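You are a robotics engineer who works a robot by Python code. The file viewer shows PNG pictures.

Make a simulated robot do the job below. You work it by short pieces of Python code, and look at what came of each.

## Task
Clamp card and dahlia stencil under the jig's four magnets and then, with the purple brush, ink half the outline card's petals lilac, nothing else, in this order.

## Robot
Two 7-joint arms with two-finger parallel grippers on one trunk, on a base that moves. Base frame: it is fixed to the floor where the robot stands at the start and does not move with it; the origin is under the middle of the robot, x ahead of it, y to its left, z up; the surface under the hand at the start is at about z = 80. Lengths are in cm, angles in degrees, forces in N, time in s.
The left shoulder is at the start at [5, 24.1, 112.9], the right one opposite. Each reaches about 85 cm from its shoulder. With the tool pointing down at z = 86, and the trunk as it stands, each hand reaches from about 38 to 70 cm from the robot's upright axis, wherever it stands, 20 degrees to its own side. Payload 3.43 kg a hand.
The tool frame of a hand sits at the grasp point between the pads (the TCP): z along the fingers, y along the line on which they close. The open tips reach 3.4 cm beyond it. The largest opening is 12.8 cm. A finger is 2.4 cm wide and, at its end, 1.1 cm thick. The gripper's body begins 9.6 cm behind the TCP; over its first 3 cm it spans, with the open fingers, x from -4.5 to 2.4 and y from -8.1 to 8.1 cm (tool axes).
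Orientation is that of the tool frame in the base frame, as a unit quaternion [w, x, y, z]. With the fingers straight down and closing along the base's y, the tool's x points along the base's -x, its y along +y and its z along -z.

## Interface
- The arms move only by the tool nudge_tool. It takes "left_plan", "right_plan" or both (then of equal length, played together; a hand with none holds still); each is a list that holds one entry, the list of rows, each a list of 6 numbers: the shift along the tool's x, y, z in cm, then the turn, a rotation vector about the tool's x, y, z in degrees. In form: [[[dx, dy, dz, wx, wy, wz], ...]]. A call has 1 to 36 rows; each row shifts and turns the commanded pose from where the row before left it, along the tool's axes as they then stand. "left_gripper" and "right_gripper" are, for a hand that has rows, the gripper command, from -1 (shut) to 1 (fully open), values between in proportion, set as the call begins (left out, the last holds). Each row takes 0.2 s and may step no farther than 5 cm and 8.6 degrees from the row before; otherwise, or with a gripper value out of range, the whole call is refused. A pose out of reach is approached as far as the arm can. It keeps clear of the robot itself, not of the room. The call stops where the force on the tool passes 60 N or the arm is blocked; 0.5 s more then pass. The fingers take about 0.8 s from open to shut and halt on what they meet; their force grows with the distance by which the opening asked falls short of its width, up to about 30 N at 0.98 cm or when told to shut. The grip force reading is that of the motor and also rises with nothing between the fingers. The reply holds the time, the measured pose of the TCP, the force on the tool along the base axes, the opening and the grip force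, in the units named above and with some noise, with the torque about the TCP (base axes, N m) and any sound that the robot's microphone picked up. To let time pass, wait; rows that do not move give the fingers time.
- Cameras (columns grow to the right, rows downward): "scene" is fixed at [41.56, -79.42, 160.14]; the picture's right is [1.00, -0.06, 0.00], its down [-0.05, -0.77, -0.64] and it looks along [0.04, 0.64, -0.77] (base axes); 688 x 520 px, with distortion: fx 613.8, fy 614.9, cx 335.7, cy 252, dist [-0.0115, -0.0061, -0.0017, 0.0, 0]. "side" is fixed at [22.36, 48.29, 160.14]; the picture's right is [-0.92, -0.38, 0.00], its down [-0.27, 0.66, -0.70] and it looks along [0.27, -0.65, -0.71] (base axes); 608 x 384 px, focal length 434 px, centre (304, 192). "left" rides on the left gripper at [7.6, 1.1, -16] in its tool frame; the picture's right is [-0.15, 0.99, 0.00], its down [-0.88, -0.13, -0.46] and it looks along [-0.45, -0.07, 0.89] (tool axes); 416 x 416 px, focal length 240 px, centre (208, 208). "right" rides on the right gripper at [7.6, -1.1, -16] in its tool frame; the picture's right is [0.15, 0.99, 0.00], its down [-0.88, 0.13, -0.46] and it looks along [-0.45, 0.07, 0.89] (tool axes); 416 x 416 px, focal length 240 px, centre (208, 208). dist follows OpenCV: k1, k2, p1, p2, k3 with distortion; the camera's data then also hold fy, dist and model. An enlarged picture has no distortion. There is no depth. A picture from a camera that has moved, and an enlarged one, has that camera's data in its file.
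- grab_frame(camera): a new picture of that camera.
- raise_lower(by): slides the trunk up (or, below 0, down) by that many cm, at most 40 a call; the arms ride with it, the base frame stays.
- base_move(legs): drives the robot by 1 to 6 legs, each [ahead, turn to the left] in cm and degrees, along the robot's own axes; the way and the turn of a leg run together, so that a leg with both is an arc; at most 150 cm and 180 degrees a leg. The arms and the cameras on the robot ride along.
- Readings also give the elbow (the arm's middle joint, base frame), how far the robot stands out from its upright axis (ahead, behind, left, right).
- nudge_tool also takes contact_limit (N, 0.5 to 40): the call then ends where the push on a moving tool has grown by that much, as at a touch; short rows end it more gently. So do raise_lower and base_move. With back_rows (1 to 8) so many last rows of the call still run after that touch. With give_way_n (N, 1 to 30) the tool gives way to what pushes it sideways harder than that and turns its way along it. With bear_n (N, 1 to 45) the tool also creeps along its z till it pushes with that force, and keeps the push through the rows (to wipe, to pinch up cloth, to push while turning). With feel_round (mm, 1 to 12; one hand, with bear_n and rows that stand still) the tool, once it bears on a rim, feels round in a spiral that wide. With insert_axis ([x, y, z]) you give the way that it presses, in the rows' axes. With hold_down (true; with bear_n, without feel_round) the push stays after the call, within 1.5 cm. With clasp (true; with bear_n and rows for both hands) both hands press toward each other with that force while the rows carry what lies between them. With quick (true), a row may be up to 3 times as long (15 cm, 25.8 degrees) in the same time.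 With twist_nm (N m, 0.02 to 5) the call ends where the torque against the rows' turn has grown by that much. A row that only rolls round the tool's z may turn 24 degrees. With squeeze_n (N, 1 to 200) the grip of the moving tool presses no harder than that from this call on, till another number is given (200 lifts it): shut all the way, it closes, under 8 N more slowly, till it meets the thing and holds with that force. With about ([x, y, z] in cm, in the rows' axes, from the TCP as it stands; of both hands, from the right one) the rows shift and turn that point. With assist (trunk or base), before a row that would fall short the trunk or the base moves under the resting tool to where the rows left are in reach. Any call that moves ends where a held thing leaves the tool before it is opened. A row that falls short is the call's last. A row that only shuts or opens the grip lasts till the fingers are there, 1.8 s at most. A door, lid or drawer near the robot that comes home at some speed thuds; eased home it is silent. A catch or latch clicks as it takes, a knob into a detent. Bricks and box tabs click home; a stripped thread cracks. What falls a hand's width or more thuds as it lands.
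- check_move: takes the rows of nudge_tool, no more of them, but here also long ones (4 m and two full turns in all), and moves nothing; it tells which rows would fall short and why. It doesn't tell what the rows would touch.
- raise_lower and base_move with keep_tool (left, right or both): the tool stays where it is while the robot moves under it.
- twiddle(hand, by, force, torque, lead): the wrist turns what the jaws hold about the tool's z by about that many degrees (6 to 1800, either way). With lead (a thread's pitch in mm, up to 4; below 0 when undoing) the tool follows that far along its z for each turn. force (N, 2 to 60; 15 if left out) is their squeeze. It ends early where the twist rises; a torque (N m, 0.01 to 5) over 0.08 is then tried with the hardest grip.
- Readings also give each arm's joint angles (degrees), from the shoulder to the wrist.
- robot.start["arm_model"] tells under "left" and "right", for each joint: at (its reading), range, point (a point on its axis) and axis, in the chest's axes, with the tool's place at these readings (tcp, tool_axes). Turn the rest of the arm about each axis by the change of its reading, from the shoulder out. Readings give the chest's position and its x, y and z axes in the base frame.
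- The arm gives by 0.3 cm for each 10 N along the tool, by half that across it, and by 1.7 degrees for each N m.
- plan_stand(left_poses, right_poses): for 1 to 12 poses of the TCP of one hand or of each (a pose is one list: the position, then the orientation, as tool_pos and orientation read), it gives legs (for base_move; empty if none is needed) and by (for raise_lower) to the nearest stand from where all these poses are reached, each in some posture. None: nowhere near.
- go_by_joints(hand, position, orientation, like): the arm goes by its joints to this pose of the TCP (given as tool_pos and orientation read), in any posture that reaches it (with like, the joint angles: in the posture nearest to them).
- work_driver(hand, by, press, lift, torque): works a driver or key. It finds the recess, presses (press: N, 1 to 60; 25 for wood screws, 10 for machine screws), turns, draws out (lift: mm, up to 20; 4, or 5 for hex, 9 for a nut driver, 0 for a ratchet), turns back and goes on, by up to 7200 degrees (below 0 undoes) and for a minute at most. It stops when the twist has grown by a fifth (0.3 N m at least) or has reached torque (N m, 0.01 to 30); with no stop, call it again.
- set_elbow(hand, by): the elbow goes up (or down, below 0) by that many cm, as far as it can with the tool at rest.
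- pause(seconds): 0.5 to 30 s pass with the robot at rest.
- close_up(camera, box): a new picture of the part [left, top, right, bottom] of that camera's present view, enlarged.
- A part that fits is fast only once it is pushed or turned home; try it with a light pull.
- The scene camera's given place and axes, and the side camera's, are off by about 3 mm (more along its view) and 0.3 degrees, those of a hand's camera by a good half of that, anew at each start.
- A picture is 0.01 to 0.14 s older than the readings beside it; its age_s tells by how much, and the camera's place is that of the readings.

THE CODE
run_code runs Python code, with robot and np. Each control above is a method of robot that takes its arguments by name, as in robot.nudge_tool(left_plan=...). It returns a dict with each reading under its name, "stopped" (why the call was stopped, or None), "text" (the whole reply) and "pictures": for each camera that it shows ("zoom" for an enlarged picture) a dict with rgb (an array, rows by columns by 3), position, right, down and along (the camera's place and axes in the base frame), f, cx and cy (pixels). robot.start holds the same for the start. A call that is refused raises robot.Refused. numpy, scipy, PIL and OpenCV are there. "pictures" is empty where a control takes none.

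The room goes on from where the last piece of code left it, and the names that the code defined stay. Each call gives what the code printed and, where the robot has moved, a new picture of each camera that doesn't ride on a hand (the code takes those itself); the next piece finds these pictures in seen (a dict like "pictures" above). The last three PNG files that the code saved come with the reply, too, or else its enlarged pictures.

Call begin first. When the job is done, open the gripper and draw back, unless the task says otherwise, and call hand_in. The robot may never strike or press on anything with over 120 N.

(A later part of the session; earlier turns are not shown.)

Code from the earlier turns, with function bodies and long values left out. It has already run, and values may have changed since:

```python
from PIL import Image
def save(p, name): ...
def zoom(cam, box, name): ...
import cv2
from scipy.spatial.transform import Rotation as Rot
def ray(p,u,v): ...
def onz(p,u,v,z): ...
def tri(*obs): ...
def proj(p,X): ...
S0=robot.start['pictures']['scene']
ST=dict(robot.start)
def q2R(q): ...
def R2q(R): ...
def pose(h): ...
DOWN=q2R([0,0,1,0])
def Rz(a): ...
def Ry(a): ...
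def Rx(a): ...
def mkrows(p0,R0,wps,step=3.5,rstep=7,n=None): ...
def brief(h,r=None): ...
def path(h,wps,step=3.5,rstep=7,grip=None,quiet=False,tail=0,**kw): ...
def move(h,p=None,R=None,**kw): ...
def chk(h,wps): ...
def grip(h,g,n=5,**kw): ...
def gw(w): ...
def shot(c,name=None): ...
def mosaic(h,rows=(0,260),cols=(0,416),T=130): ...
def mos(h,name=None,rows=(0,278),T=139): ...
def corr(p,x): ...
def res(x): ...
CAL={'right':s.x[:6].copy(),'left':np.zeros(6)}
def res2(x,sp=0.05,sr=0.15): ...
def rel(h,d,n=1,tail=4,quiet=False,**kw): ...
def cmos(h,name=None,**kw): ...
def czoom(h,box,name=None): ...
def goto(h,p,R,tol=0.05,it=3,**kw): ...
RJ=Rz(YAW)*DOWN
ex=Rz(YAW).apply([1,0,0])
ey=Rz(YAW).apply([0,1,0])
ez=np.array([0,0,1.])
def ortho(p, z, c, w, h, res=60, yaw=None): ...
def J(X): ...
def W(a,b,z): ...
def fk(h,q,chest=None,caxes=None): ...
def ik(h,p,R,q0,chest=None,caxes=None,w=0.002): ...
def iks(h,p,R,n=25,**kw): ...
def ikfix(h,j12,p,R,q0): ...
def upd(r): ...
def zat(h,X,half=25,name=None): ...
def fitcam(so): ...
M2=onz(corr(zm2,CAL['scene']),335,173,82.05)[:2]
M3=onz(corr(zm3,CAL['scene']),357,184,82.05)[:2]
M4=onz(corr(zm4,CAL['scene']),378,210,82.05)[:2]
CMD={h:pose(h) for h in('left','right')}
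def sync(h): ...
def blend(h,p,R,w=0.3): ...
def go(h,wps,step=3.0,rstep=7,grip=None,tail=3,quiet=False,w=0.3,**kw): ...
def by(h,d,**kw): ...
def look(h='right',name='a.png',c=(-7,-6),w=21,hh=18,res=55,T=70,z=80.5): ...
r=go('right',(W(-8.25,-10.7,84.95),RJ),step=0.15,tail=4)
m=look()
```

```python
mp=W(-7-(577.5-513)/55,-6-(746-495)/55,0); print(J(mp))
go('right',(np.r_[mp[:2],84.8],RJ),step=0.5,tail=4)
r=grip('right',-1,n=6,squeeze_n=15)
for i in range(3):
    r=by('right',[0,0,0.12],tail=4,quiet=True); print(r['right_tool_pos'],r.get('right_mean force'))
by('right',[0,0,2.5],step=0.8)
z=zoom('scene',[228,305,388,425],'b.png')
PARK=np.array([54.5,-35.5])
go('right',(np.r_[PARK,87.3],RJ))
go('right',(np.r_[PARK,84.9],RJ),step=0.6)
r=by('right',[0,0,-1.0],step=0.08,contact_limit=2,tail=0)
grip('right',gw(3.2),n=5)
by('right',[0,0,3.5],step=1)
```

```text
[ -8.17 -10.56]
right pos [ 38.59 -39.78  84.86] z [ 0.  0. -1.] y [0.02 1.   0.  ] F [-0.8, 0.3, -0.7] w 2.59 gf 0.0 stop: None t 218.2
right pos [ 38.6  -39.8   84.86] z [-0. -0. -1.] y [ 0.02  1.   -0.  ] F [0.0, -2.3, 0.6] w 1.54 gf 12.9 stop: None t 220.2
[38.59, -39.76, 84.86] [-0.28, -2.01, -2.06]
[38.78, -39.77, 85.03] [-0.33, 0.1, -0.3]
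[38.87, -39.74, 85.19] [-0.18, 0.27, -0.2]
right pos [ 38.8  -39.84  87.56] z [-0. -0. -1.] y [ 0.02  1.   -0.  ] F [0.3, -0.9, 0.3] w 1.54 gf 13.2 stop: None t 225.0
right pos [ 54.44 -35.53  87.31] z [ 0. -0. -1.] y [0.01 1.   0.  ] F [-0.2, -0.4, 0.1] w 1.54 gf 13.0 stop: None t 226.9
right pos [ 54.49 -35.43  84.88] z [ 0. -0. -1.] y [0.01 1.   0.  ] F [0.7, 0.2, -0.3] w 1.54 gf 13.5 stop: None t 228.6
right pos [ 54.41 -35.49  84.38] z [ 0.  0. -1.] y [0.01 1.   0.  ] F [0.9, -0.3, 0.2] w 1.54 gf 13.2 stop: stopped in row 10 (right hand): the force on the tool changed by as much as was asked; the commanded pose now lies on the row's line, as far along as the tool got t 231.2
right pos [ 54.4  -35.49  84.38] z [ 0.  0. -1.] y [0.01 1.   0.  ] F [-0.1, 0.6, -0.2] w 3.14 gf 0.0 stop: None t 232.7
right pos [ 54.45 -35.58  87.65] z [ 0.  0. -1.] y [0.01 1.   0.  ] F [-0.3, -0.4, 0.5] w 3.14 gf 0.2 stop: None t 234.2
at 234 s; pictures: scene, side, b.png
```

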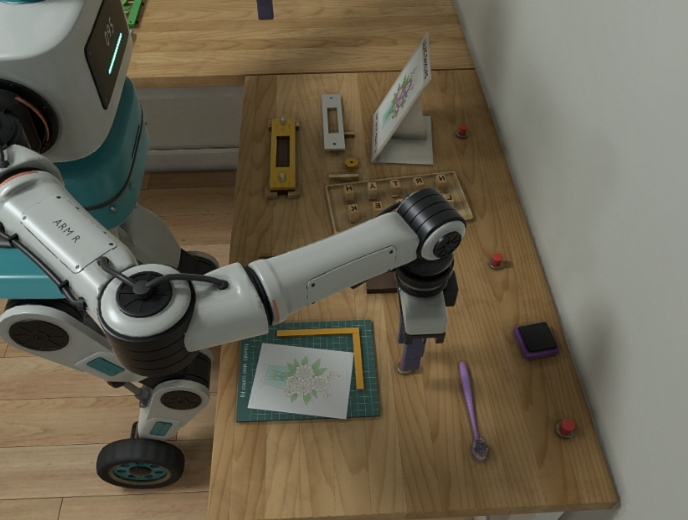

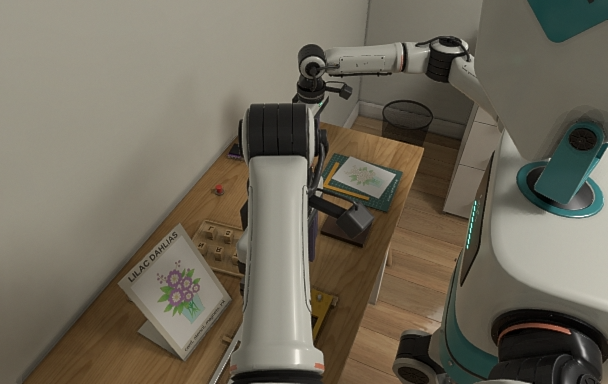

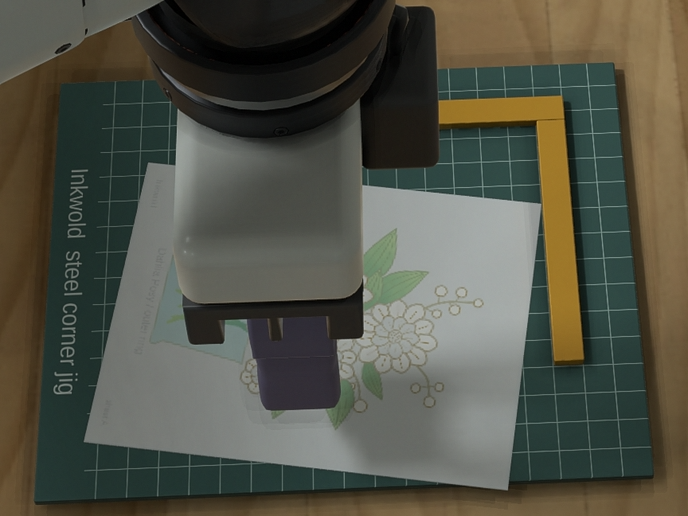

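```python
Rs=Rz(-9.3)*RJ
go('right',[(np.r_[PARK,88.5],RJ),(W(-7.76,-7.28,87),Rs)],grip=-1,squeeze_n=20)
go('right',(W(-7.76,-7.28,84.6),Rs),step=0.8)
by('right',[0,0,-1.0],step=0.08,tail=0,contact_limit=2.0)
r=by('right',[0,0,0],tail=5,bear_n=2.5)
p,R=CMD['right']
r=go('right',(p+0.5*ey+0.05*ex,Rz(4)*R),step=0.07,rstep=0.5,bear_n=2.5); print(r.get('right_mean force'))
m=look()
```

```text
right pos [ 39.09 -36.3   87.16] z [-0. -0. -1.] y [ 0.19  0.98 -0.  ] F [-0.1, -0.1, -0.5] w 0.0 gf 0.0 stop: None t 236.3
right pos [ 39.2  -36.3   84.66] z [-0. -0. -1.] y [ 0.19  0.98 -0.  ] F [0.5, 0.0, -0.5] w 0.0 gf 0.1 stop: None t 237.8
right pos [ 39.33 -36.27  84.06] z [-0. -0. -1.] y [ 0.19  0.98 -0.  ] F [-0.6, 0.2, -0.1] w 0.0 gf 0.1 stop: stopped in row 10 (right hand): the force on the tool changed by as much as was asked; the commanded pose now lies on the row's line, as far along as the tool got t 240.3
right pos [ 39.34 -36.26  84.06] z [-0. -0. -1.] y [ 0.19  0.98 -0.  ] F [0.2, 0.0, 2.9] w 0.0 gf 0.1 stop: None t 241.6
right pos [ 39.34 -35.79  84.06] z [-0.01 -0.   -1.  ] y [ 0.12  0.99 -0.  ] F [-0.3, -1.3, 2.5] w 0.0 gf 0.0 stop: None t 244.2
[0.09, -0.73, 2.24]
at 244 s; pictures: scene, side, a.png
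```

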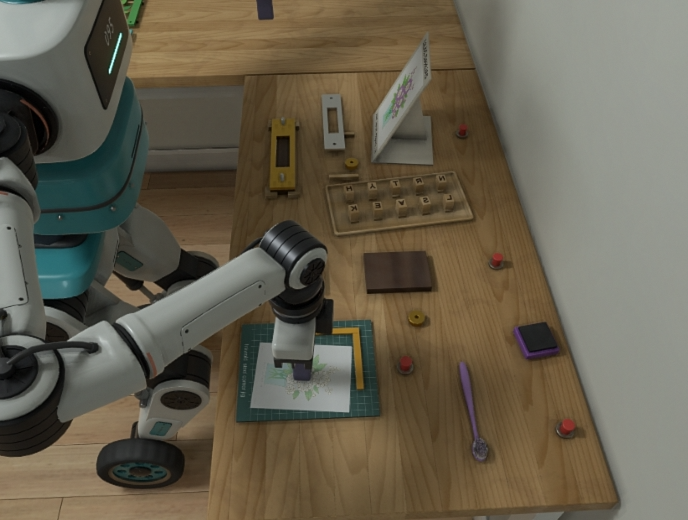

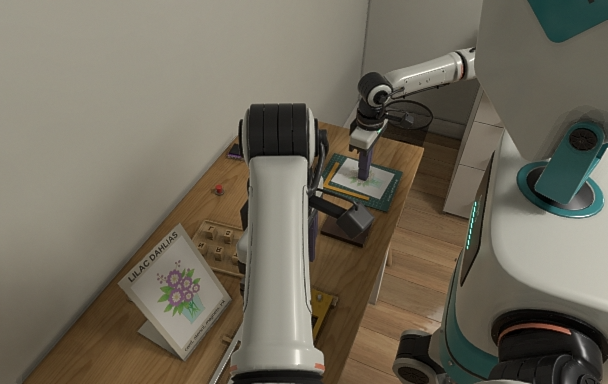

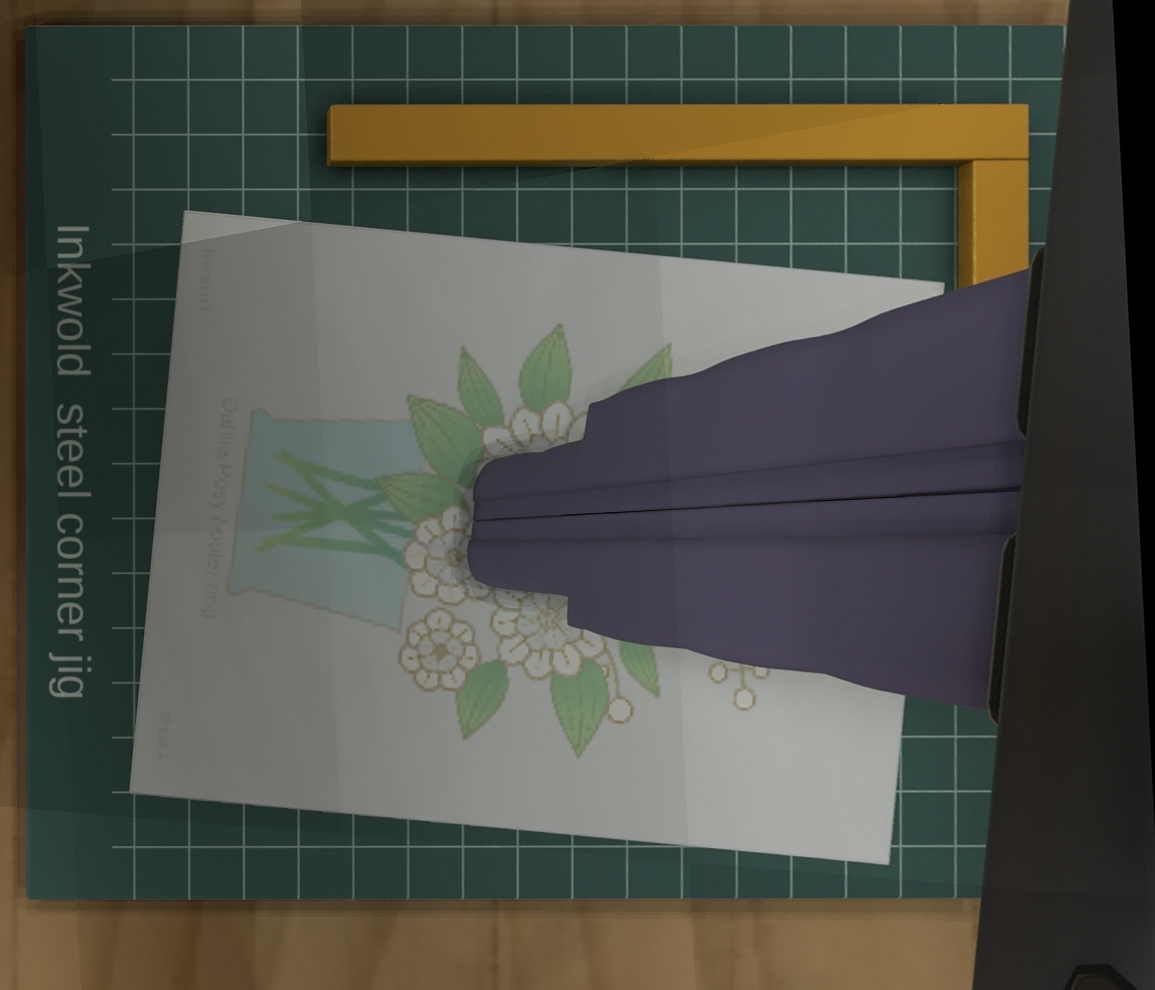

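```python
p,R=CMD['right']
r=go('right',(p+1.0*ey+0.35*ex,Rz(5.4)*R),step=0.08,rstep=0.5,bear_n=2.5); print(r.get('right_mean force'))
m=look()
```

```text
right pos [ 39.51 -34.88  84.22] z [-0. -0. -1.] y [ 0.02  1.   -0.  ] F [0.5, -1.2, 3.0] w 0.0 gf 0.0 stop: None t 247.8
[0.04, -0.59, 2.73]
at 248 s; pictures: scene, side, a.png
```

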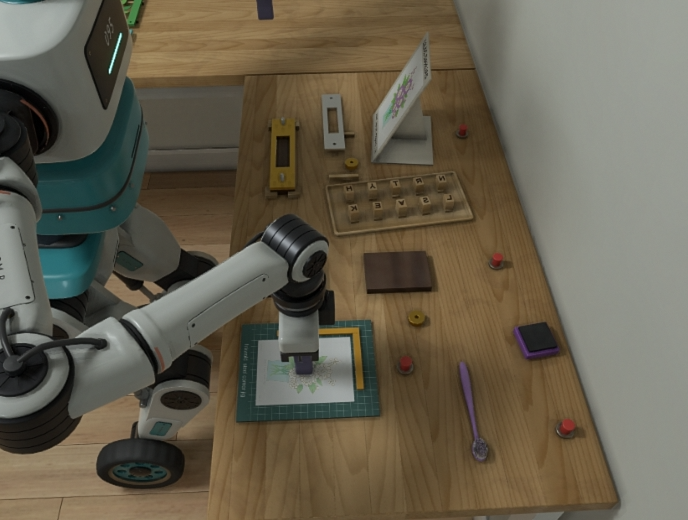

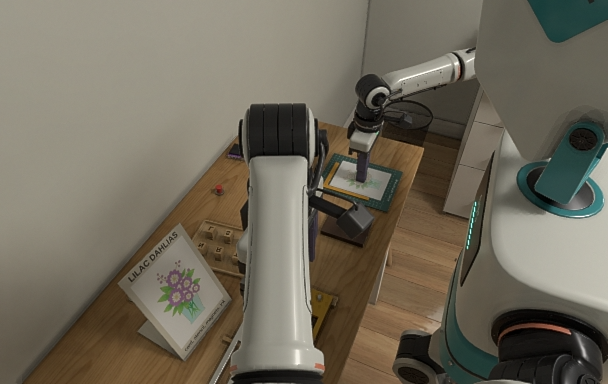

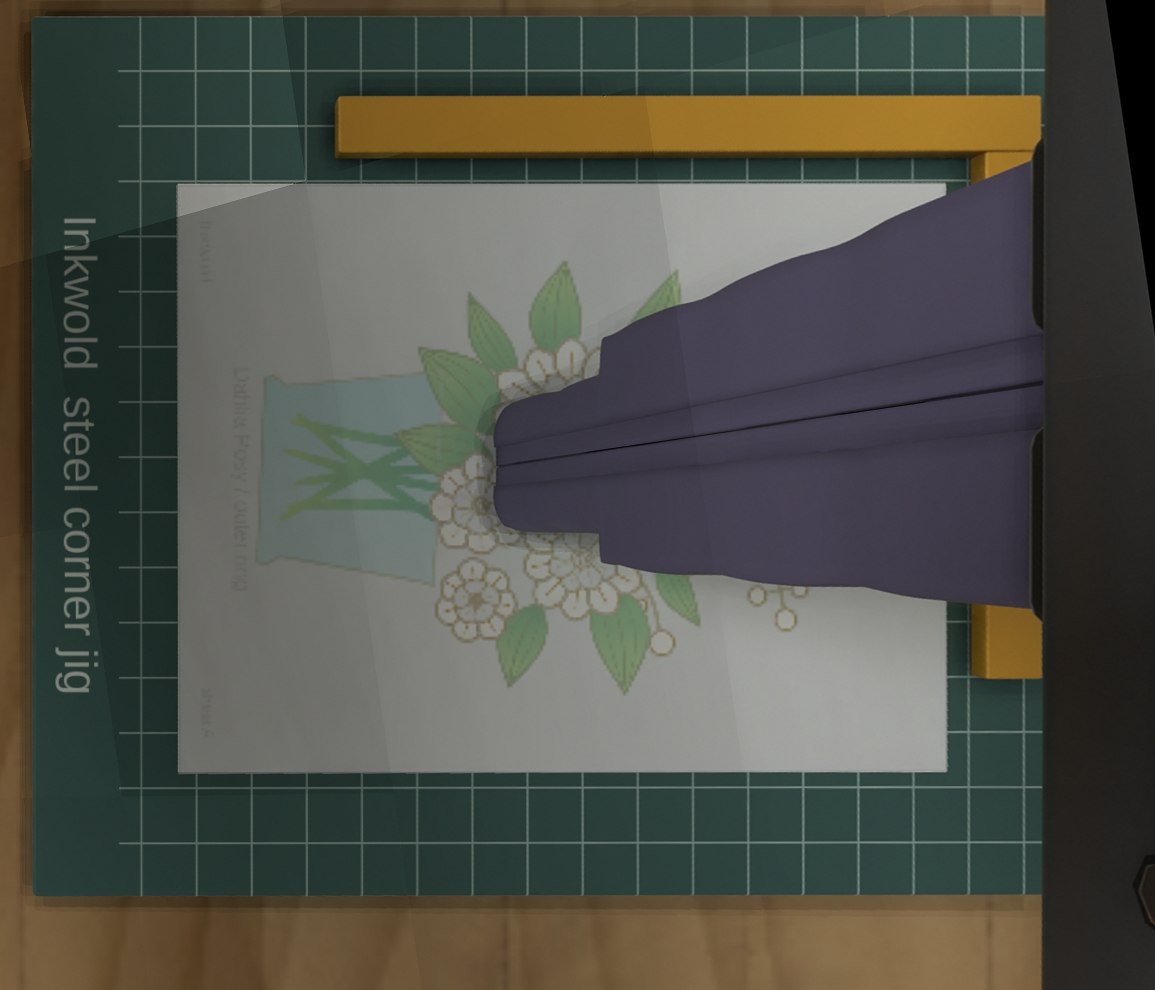

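```python
r=by('right',0.56*ex+0.58*ey,step=0.06,bear_n=2.3); print(r.get('right_mean force'))
by('right',0.03*ex+0.03*ey+0.5*ez,step=0.17,tail=1)
by('right',[0,0,2.5],step=0.8,tail=1)
go('right',(W(-4,-5,87.5),RJ),grip=1,squeeze_n=200,tail=5)
reg1=look(c=(-6.5,-5),w=17,hh=13,res=75)
```

```text
right pos [ 40.14 -34.28  84.1 ] z [-0. -0. -1.] y [ 0.02  1.   -0.  ] F [-1.5, 0.4, 2.3] w 0.0 gf 0.0 stop: None t 251.4
[-1.27, -0.06, 2.25]
right pos [ 40.07 -34.23  84.41] z [-0. -0. -1.] y [ 0.03  1.   -0.  ] F [0.8, -1.0, 0.0] w 0.0 gf 0.1 stop: None t 252.3
right pos [ 40.17 -34.29  86.87] z [-0. -0. -1.] y [ 0.03  1.   -0.  ] F [-0.2, 0.0, -0.3] w 0.0 gf 0.1 stop: None t 253.5
right pos [ 43.07 -34.46  87.34] z [-0. -0. -1.] y [ 0.01  1.   -0.  ] F [0.4, 0.8, 0.1] w 12.81 gf 0.1 stop: None t 254.8
at 255 s; pictures: scene, side, a.png
```

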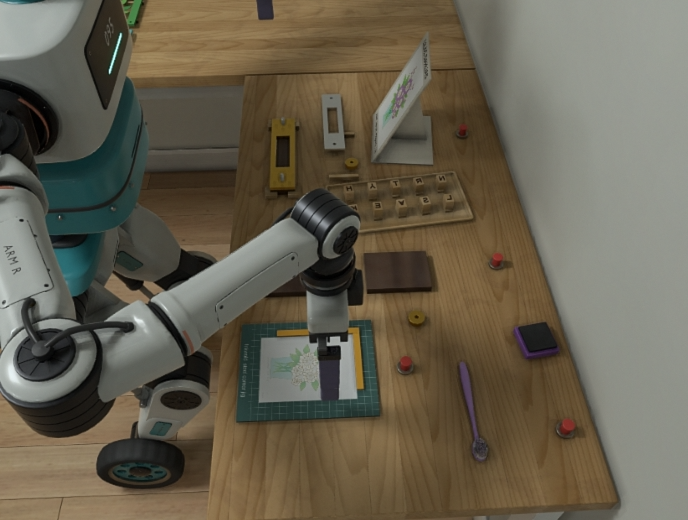

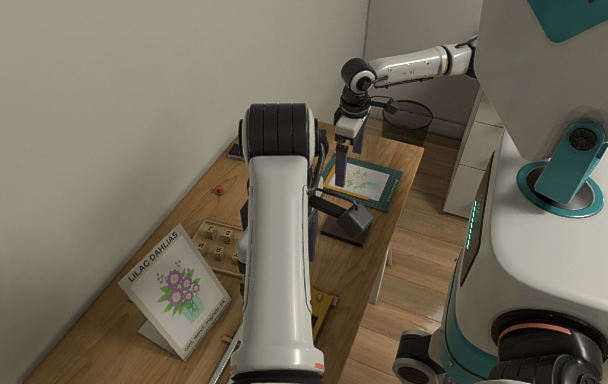

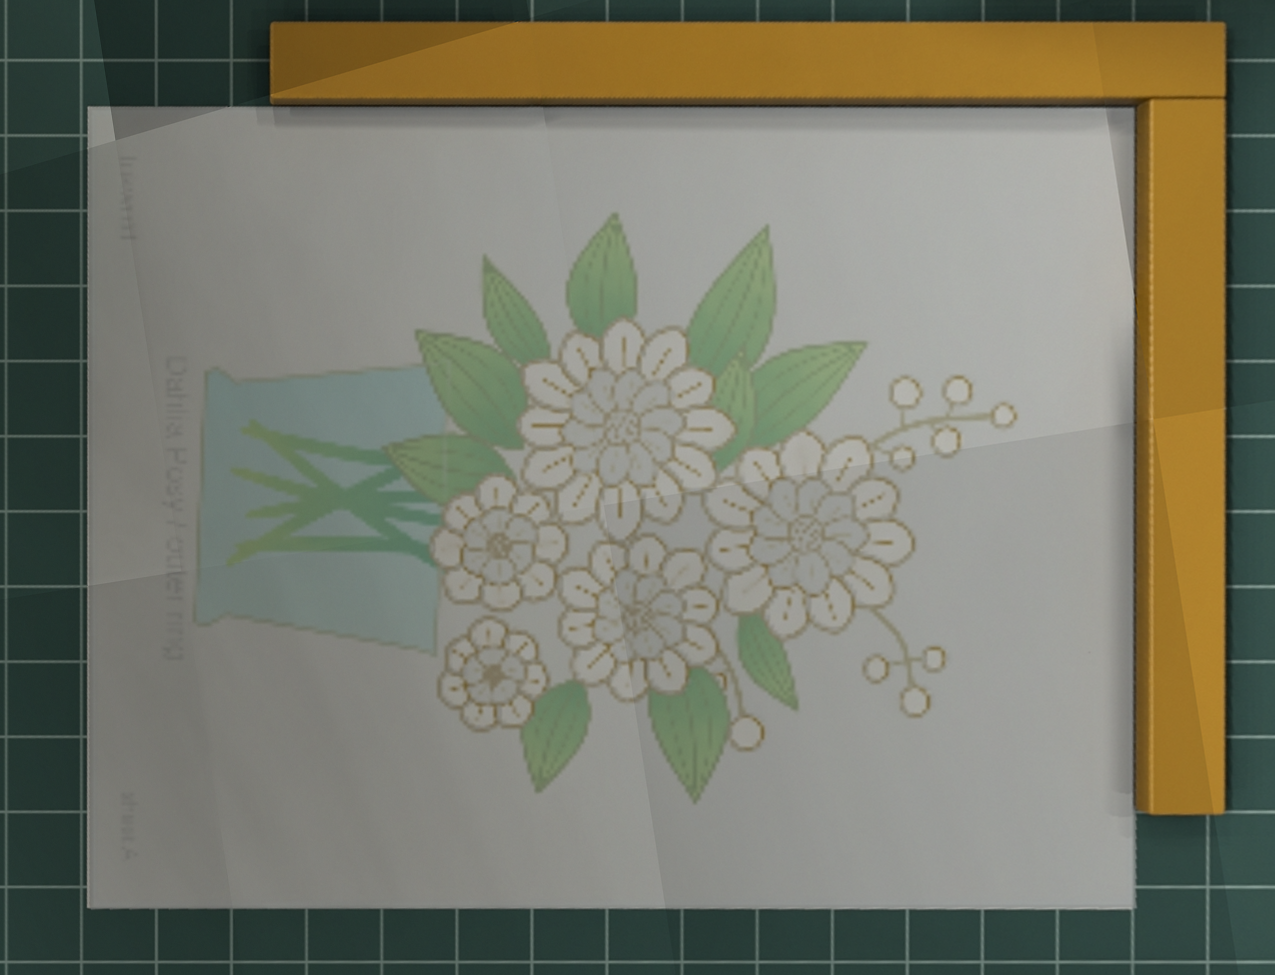

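```python
def corners(h='right',name='a.png'):
    ims=[]
    for c in [(-13.87,0),(0,0),(-13.87,-10.62),(0,-10.62)]:
        z=zat(h,W(*c,80.5),half=20)
        ims.append(ortho(z,80.5,W(*c,0),2,2,res=200))
    Image.fromarray(np.vstack([np.hstack(ims[:2]),np.hstack(ims[2:])])).save(name)
corners()
z=zat('right',W(-7.5,-6,80.5),half=35); Image.fromarray(ortho(z,80.5,W(-7.5,-6,0),5.5,5.5,res=150)).save('b.png')
```

```text
at 255 s; pictures: a.png, b.png
```

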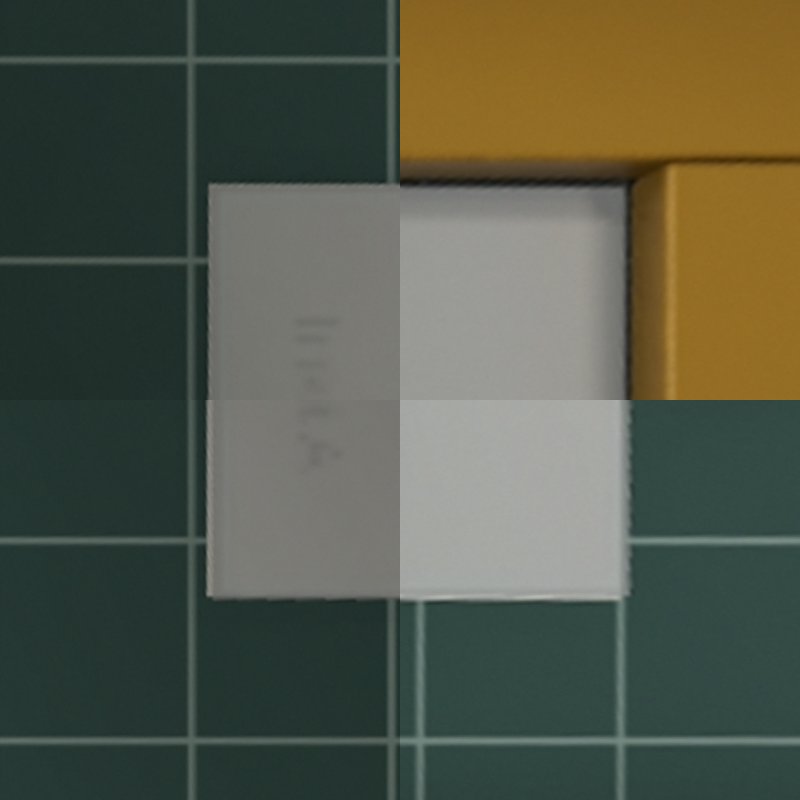

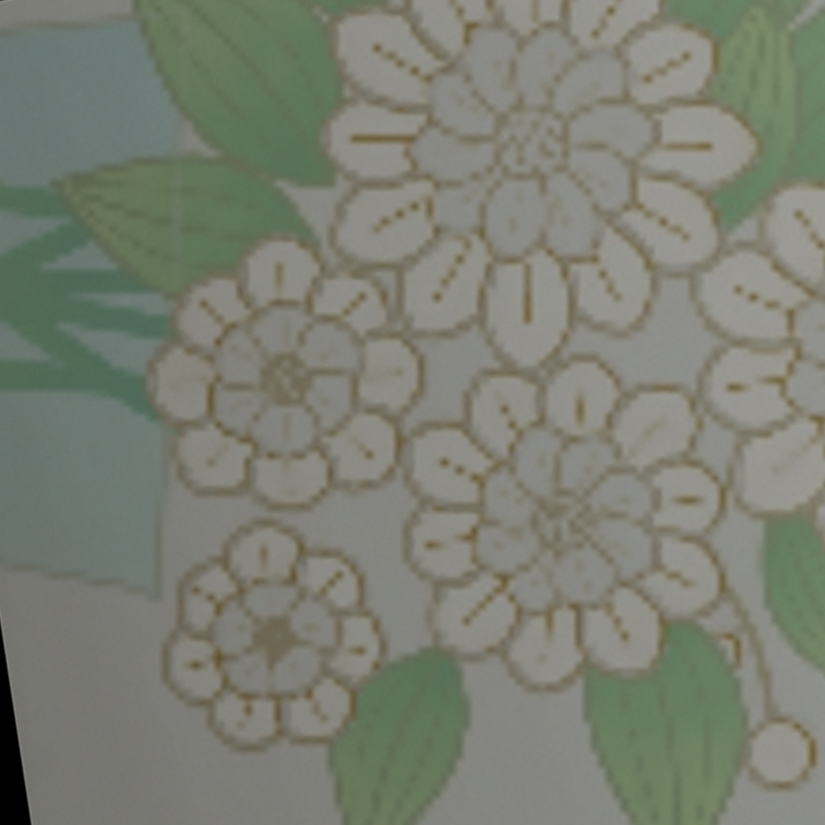

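```python
def findmag(h,guess,ztop=82.0,name=None,half=30):
    z=zat(h,np.r_[guess[:2],ztop-0.7],half=half,name=name)
    im=z['rgb'].astype(int); red=(im[...,0]>1.9*im[...,1])&(im[...,0]>1.9*im[...,2])&(im[...,0]>35)
    n,lab,st,_=cv2.connectedComponentsWithStats(cv2.morphologyEx(red.astype(np.uint8),cv2.MORPH_CLOSE,np.ones((7,7))))
    k=1+np.argmax(st[1:,4]); vs,us=np.nonzero(lab==k)
    P=np.array([onz(z,u+.5,v+.5,ztop-0.12)[:2] for u,v in zip(us[::3],vs[::3])])
    d=P.mean(0)-z['position'][:2]; d/=np.linalg.norm(d); t=np.array([-d[1],d[0]])
    lo,hi=np.percentile(P@t,[0.1,99.9]); far=np.percentile(P@d,99.9); rad=(hi-lo)/2
    c=t*(lo+hi)/2+d*(far-rad); print('magnet at',c,'dia',round(2*rad,2)); return c
def dropmag(h,a,b,zg,R,off=np.zeros(3)):
    zr=zg+0.5+0.2
    go(h,(W(a,b,zr+2.5)+off,R),step=2.5)
    go(h,(W(a,b,zr+0.7)+off,R),step=0.6)
    r=go(h,(W(a,b,zr)+off,R),step=0.14,tail=4); print(r.get(h+'_mean force'))
    grip(h,gw(2.7),n=6)
    by(h,[0,0,3],step=0.6,quiet=True)
go('right',(np.r_[PARK,88],RJ),grip=gw(4.5))
c=findmag('right',PARK,name='b.png')
go('right',(np.r_[c,84.25],RJ),step=0.6,tail=4)
zg=CMD['right'][0][2]
grip('right',-1,n=7,squeeze_n=12)
by('right',[0,0,3],step=0.7)
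czoom('right',[168,130,258,220],'c.png')
dropmag('right',-1.8,-1.8,zg,RJ)
m=look(T=139)
```

```text
right pos [ 54.51 -35.39  87.84] z [ 0.  0. -1.] y [0.01 1.   0.  ] F [0.3, 1.0, 0.4] w 4.54 gf 0.2 stop: None t 256.3
magnet at [ 54.45 -35.25] dia 1.66
right pos [ 54.44 -35.18  84.27] z [-0.  0. -1.] y [0.02 1.   0.  ] F [-0.2, -0.1, 0.3] w 4.54 gf 0.1 stop: None t 258.6
right pos [ 54.44 -35.17  84.29] z [-0.  0. -1.] y [0.02 1.   0.  ] F [-0.6, 0.4, -0.4] w 1.58 gf 11.5 stop: None t 262.0
right pos [ 54.39 -35.23  87.18] z [-0.  0. -1.] y [0.02 1.   0.  ] F [0.1, -0.1, -0.1] w 1.58 gf 11.2 stop: None t 263.7
right pos [ 45.24 -31.28  87.61] z [-0.  0. -1.] y [0.02 1.   0.  ] F [-0.2, 0.1, 0.1] w 1.58 gf 11.5 stop: None t 265.4
right pos [ 45.25 -31.19  85.67] z [-0.  0. -1.] y [0.01 1.   0.  ] F [0.1, 0.1, 0.1] w 1.58 gf 11.8 stop: None t 266.9
right pos [ 45.19 -31.19  84.88] z [ 0.  0. -1.] y [0.01 1.   0.  ] F [0.6, -0.1, 0.0] w 1.58 gf 11.3 stop: None t 269.0
[0.36, 0.12, -0.05]
right pos [ 45.19 -31.18  84.88] z [-0. -0. -1.] y [ 0.02  1.   -0.  ] F [0.1, 0.5, 0.6] w 2.67 gf 0.1 stop: None t 270.8
at 273 s; pictures: scene, side, b.png, c.png, a.png
```

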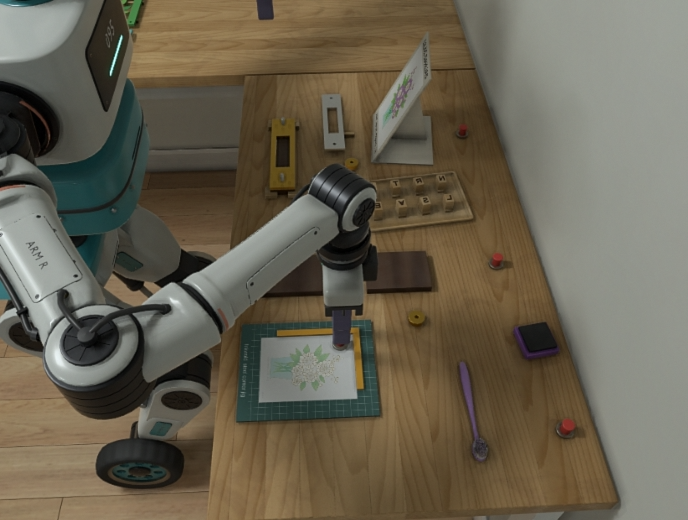

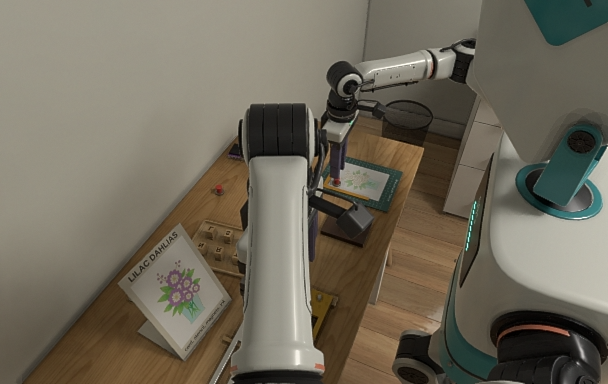

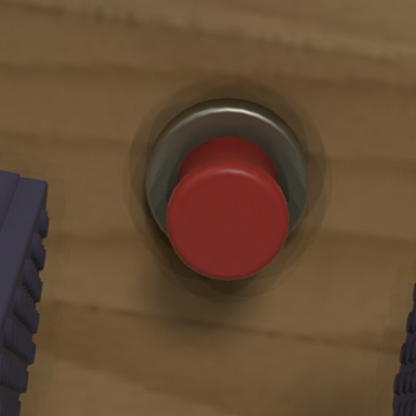

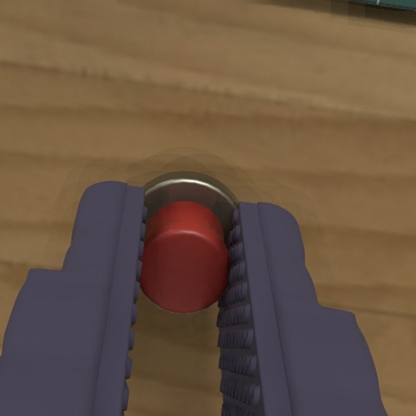

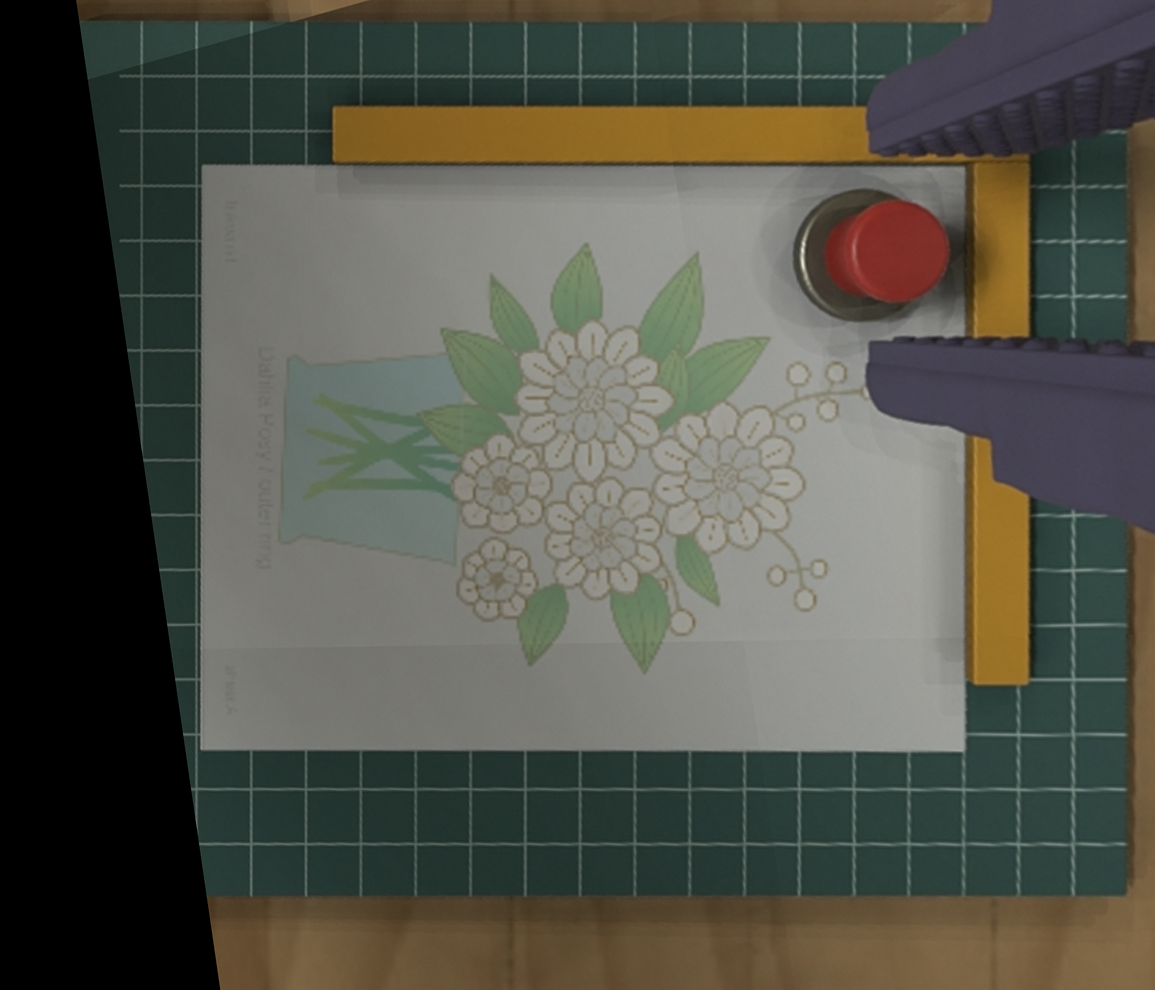

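```python
Sc=corr(S0,CAL['scene']); Sd=corr(robot.start['pictures']['side'],CAL['side'])
for n,a,b in [('top+y',(427,35),(118,281)),('top-y',(431,78),(180,224)),('bot-y',(371,162),(232,301)),('bot+y',(374,112),(184,361))]:
    print(n,tri((Sc,*a),(Sd,*b)))
print('foot',[onz(Sc,*uv,80.2) for uv in [(432,116),(434,164),(372,163)]])
print('table far edge',[onz(Sc,*uv,80) for uv in [(474,68),(619,506)]],'near',[onz(Sc,*uv,80) for uv in [(243,76),(208,519)]])
for nm,M,h in [('M2',M2,'left'),('M3',M3,'right'),('M4',M4,'right')]:
    for tilt in (0,15,25):
        R=Ry(-tilt)*RJ; p=np.r_[M,80.9]-3.4*R.apply([0,0,1])
        r=robot.plan_stand(**{h+'_poses':[[float(x) for x in p]+R2q(R)]})
        print(nm,tilt,r['text'][:200])
zoom('scene',[0,0,300,226],'a.png')
zoom('side',[340,110,608,384],'b.png')
```

```text
top+y (array([65.06, 22.8 , 99.12]), [0.37, 0.37])
top-y (array([62.99,  8.57, 99.32]), [0.13, 0.13])
bot-y (array([53.84,  9.85, 80.  ]), [0.0, 0.0])
bot+y (array([55.89, 24.6 , 80.55]), [0.06, 0.06])
foot [array([67.94, 22.96, 80.2 ]), array([65.89,  8.25, 80.2 ]), array([53.97,  9.33, 80.2 ])]
table far edge [array([80.43, 39.89, 80.  ]), array([ 78.75, -56.78,  80.  ])] near [array([28.09, 40.25, 80.  ]), array([ 26.77, -54.9 ,  80.  ])]
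M2 0 legs: [[7.5, 0.0], [0.0, -30.0]]
by: 0.0
M2 15 legs: [[15.0, 0.0]]
by: 0.0
M2 25 legs: [[15.0, 0.0]]
by: 0.0
M3 0 legs: [[7.5, 0.0], [0.0, 30.0]]
by: 0.0
M3 15 legs: [[15.0, 0.0]]
by: 0.0
M3 25 legs: [[0.0, 45.0], [10.61, 0.0], [0.0, -45.0]]
by: 0.0
M4 0 legs: [[0.0, -71.6], [23.72, 0.0], [0.0, 101.6]]
by: 0.0
M4 15 legs: [[0.0, -45.0], [21.21, 0.0], [0.0, 45.0]]
by: 0.0
M4 25 legs: [[0.0, -26.6], [16.77, 0.0], [0.0, 26.6]]
by: 0.0
at 273 s; pictures: scene, side, a.png, b.png
```

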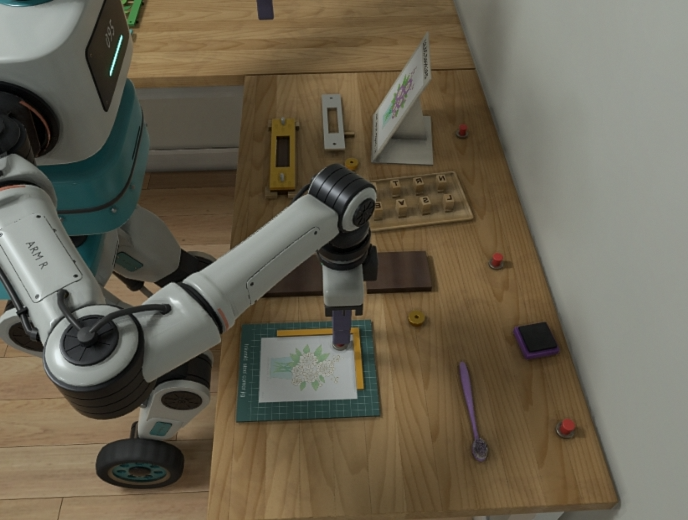

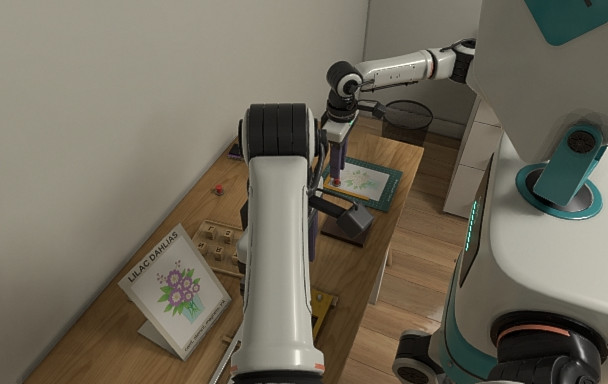

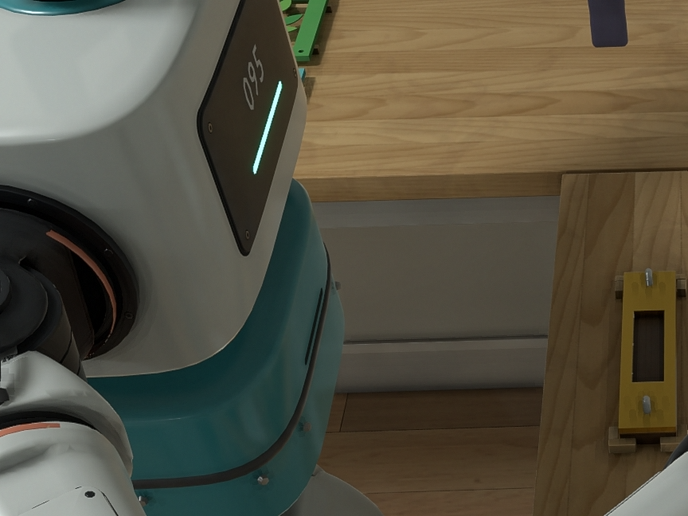

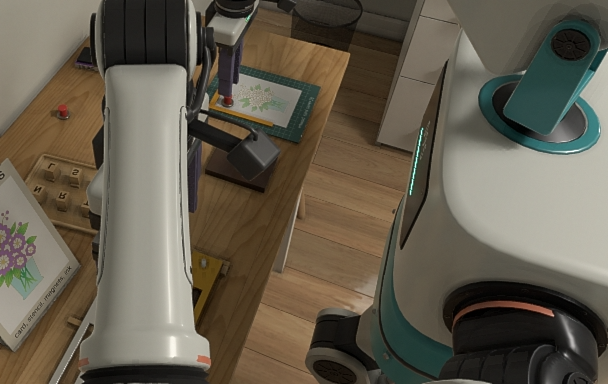

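```python
go('right',[(W(-1.8,-1.8,95),RJ),([30,-44,100],RJ)],grip=1,squeeze_n=200)
print(ST['right_joint angles'])
Rl=Rx(35)*Ry(12)*RJ
chk('right',[([24,-42,96],Rl)])
go('right',([24,-42,96],Rl))
g1=cmos('right','a.png')
print(ST['stands out'])
```

```text
right pos [ 30.01 -44.05  99.9 ] z [ 0. -0. -1.] y [0.02 1.   0.  ] F [0.6, 0.5, 0.1] w 12.79 gf 0.0 stop: None t 275.4
[92.5, 95.8, -70.9, 121.0, -78.9, 108.3, -152.0]
every row is in reach
right pos [ 24.01 -41.92  95.95] z [-0.21  0.56 -0.8 ] y [0.01 0.82 0.57] F [-0.1, -0.2, 0.0] w 12.79 gf 0.1 stop: None t 277.4
[40.5, 28.0, 51.4, 60.9]
at 277 s; pictures: scene, side, a.png
```

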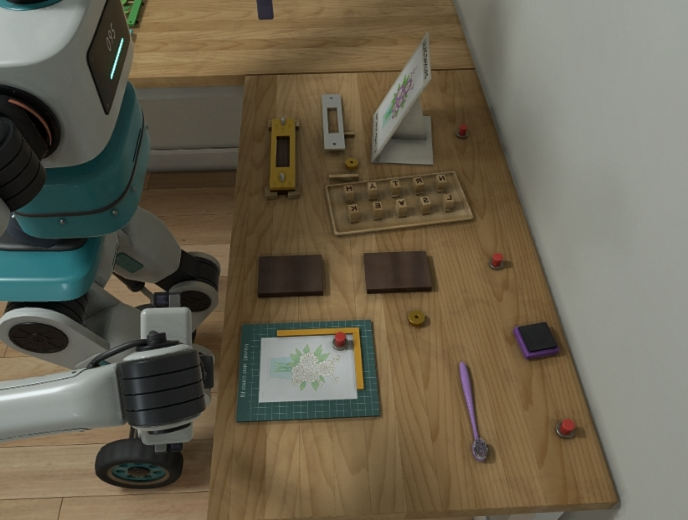

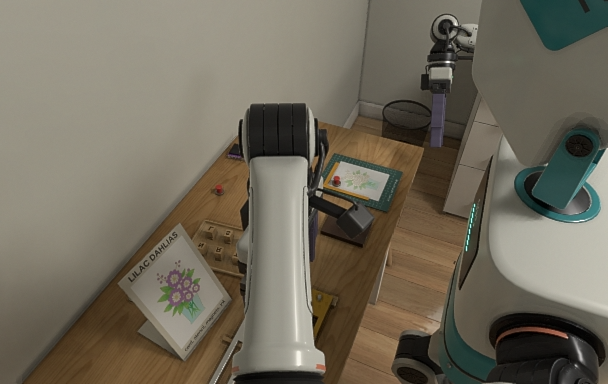

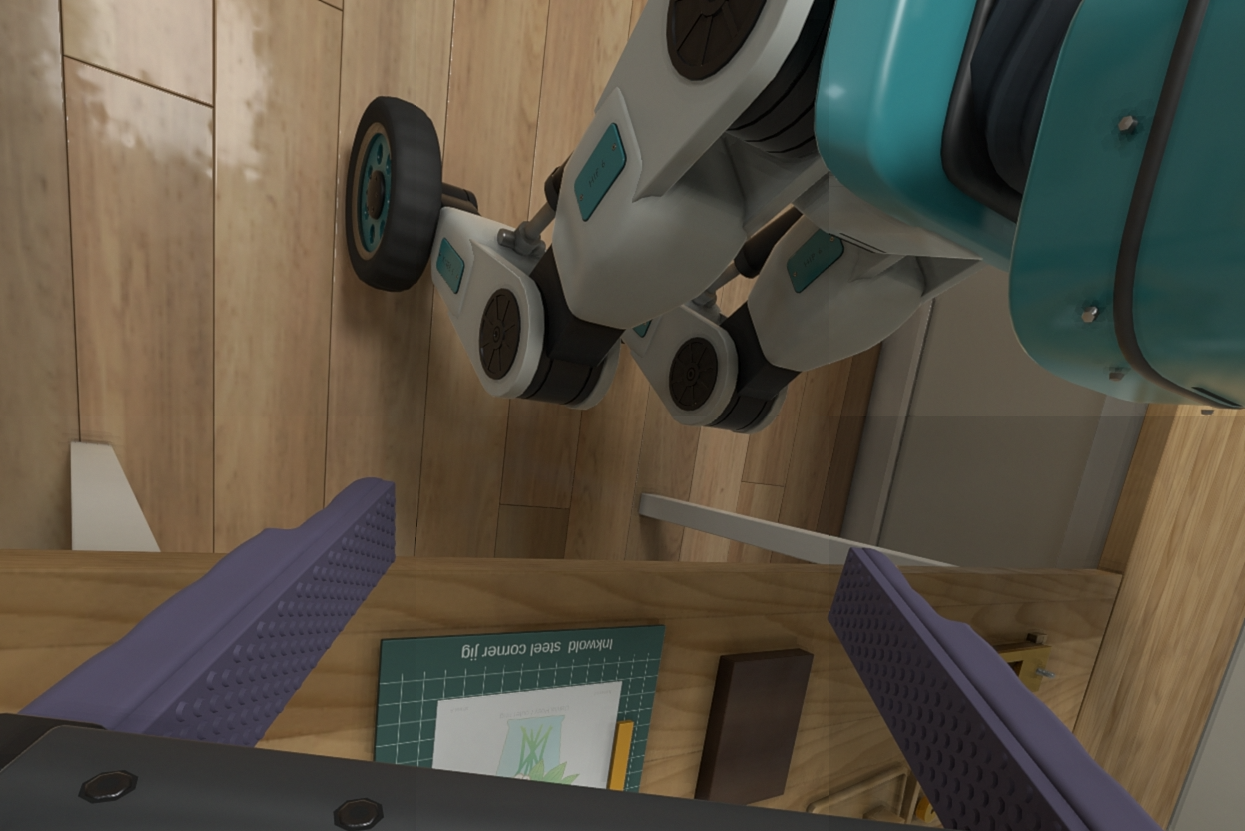

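```python
Sn=corr(seen['scene'],CAL['scene'])
print('knee hub R',tri((g1,499,335),(Sc,189,383)),' L',tri((g1,692,374),(Sc,196,299)))
print('bolts',tri((g1,1089,313),(Sc,114.5,210)),tri((g1,1116,374),(Sc,133,187)))
print('table legs',onz(g1,90,442,0),onz(g1,645,505,0))
for y in (-10,0): 
    o,d=ray(g1,1230,408); print('torso front',o+d*(y-o[1])/d[1])
o,d=ray(g1,560,406); print('knee front',o+d*(-11-o[1])/d[1])
go('right',([34,-42,101],RJ))
chk('left',[([52,-2,104],Ry(-20)*Rz(35)*DOWN)])
go('left',([52,-2,104],Rz(35)*Ry(-15)*DOWN))
print(ST['left_joint angles'])
g2=cmos('left','a.png')
```

```text
knee hub R (array([ 13.2 , -16.57,  41.16]), [1.96, 1.96])  L (array([11.82, 12.77, 34.3 ]), [0.02, 0.02])
bolts (array([ 11.34, -11.54,  91.71]), [0.0, 0.0]) (array([13.53, -6.75, 91.85]), [0.02, 0.02])
table legs [ 29.57 -51.04   0.  ] [33.47 35.37  0.  ]
torso front [ 15.39 -10.    98.21]
torso front [14.34  0.   95.51]
knee front [ 18.37 -11.    41.35]
right pos [ 34.16 -42.06 101.06] z [-0. -0. -1.] y [ 0.02  1.   -0.  ] F [0.4, -0.4, 0.1] w 12.79 gf 0.1 stop: None t 279.3
every row is in reach
left pos [ 52.05  -1.83 104.15] z [ 0.21  0.15 -0.97] y [-0.58  0.82  0.  ] F [-0.9, -0.7, 0.8] w 12.77 gf 0.1 stop: None t 282.1
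[117.8, -2.2, -103.4, 65.8, -73.7, 91.8, -80.6]
at 282 s; pictures: scene, side, a.png
```

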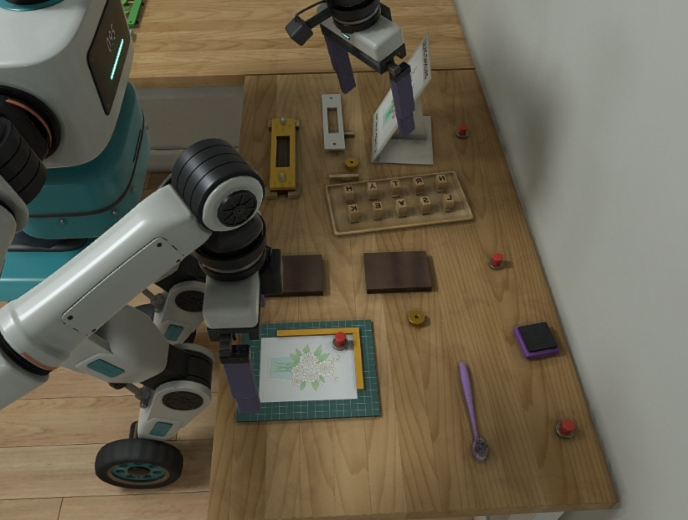

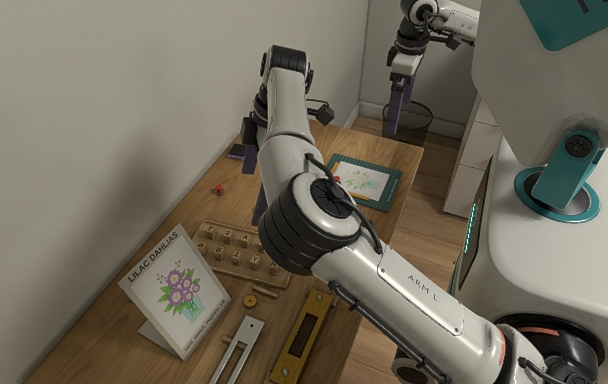

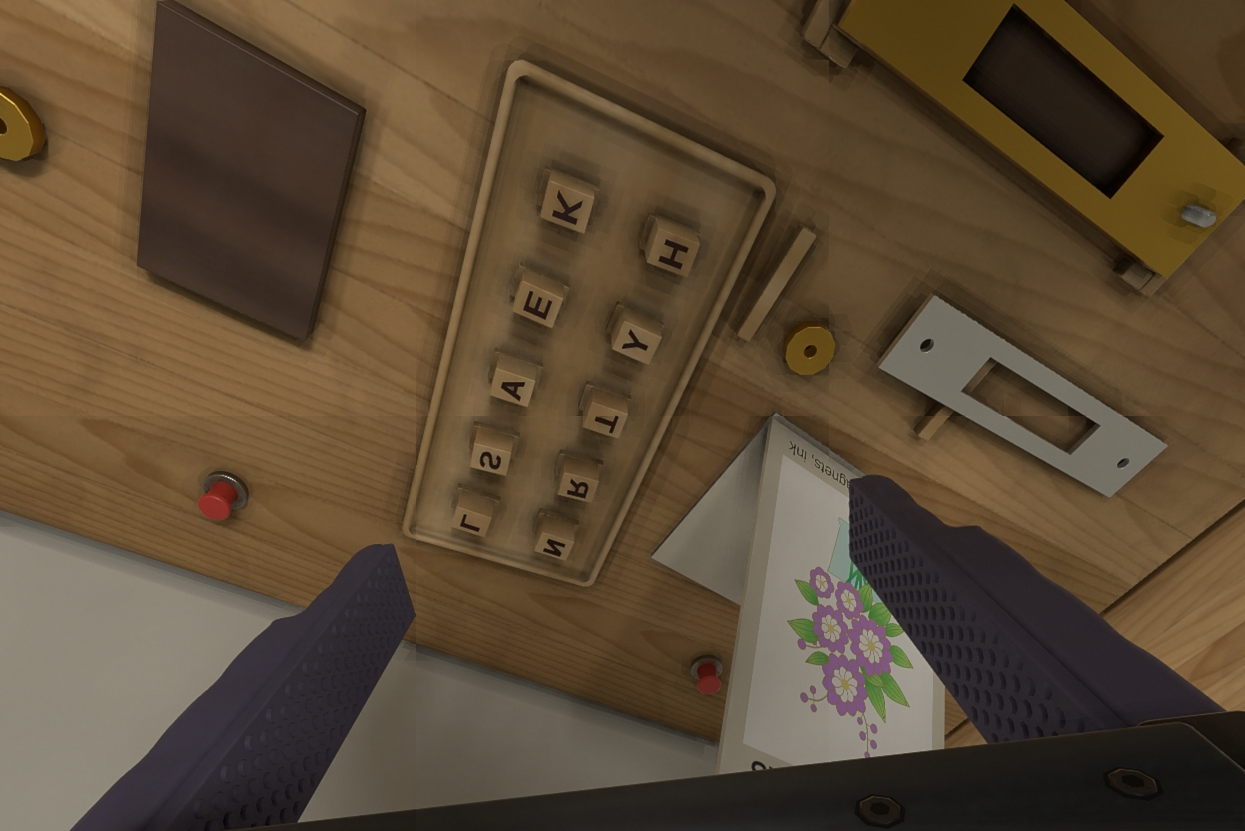

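```python
go('left',([40,18,110],DOWN))
go('right',([46,-28,97],Rz(-75)*DOWN))
def boxpts(lo,hi,n=4):
    g=np.stack(np.meshgrid(*[np.linspace(a,b,n) for a,b in zip(lo,hi)],indexing='ij'),-1).reshape(-1,3); return g
def draw(p,h,boxes,name):
    im=p['rgb'].copy(); P,R=pose(h)
    for lo,hi in boxes:
        c=boxpts(lo,hi,2); uv=[proj(p,P+R.apply(x)) for x in c]
        for i in range(8):
            for j in range(i):
                if bin(i^j).count('1')==1: cv2.line(im,tuple(np.int32(uv[i])),tuple(np.int32(uv[j])),(255,255,0),1)
    Image.fromarray(im).save(name)
HB=[((-2.4,-8.1,-12.6),(2.4,8.1,-9.6)),((-4.5,-2.5,-18),(-2.4,2.5,-11)),((5.7,-3.3,-18.5),(10.5,1.1,-14.5)),((-4,-4,-28),(4,4,-16))]
P,R=pose('right')
z1=zat('scene',P+np.array([0,0,13]),half=105); draw(z1,'right',HB,'a.png')
z2=zat('side',P+np.array([0,0,13]),half=65); draw(z2,'right',HB,'b.png')
```

```text
left pos [ 39.98  17.92 110.  ] z [ 0.  0. -1.] y [0. 1. 0.] F [0.2, -0.5, 0.2] w 12.77 gf 0.1 stop: None t 284.8
right pos [ 46.   -27.92  97.25] z [-0.01 -0.   -1.  ] y [ 0.97  0.26 -0.01] F [-0.2, -0.7, 0.1] w 12.79 gf 0.1 stop: None t 287.7
at 288 s; pictures: scene, side, a.png, b.png
```

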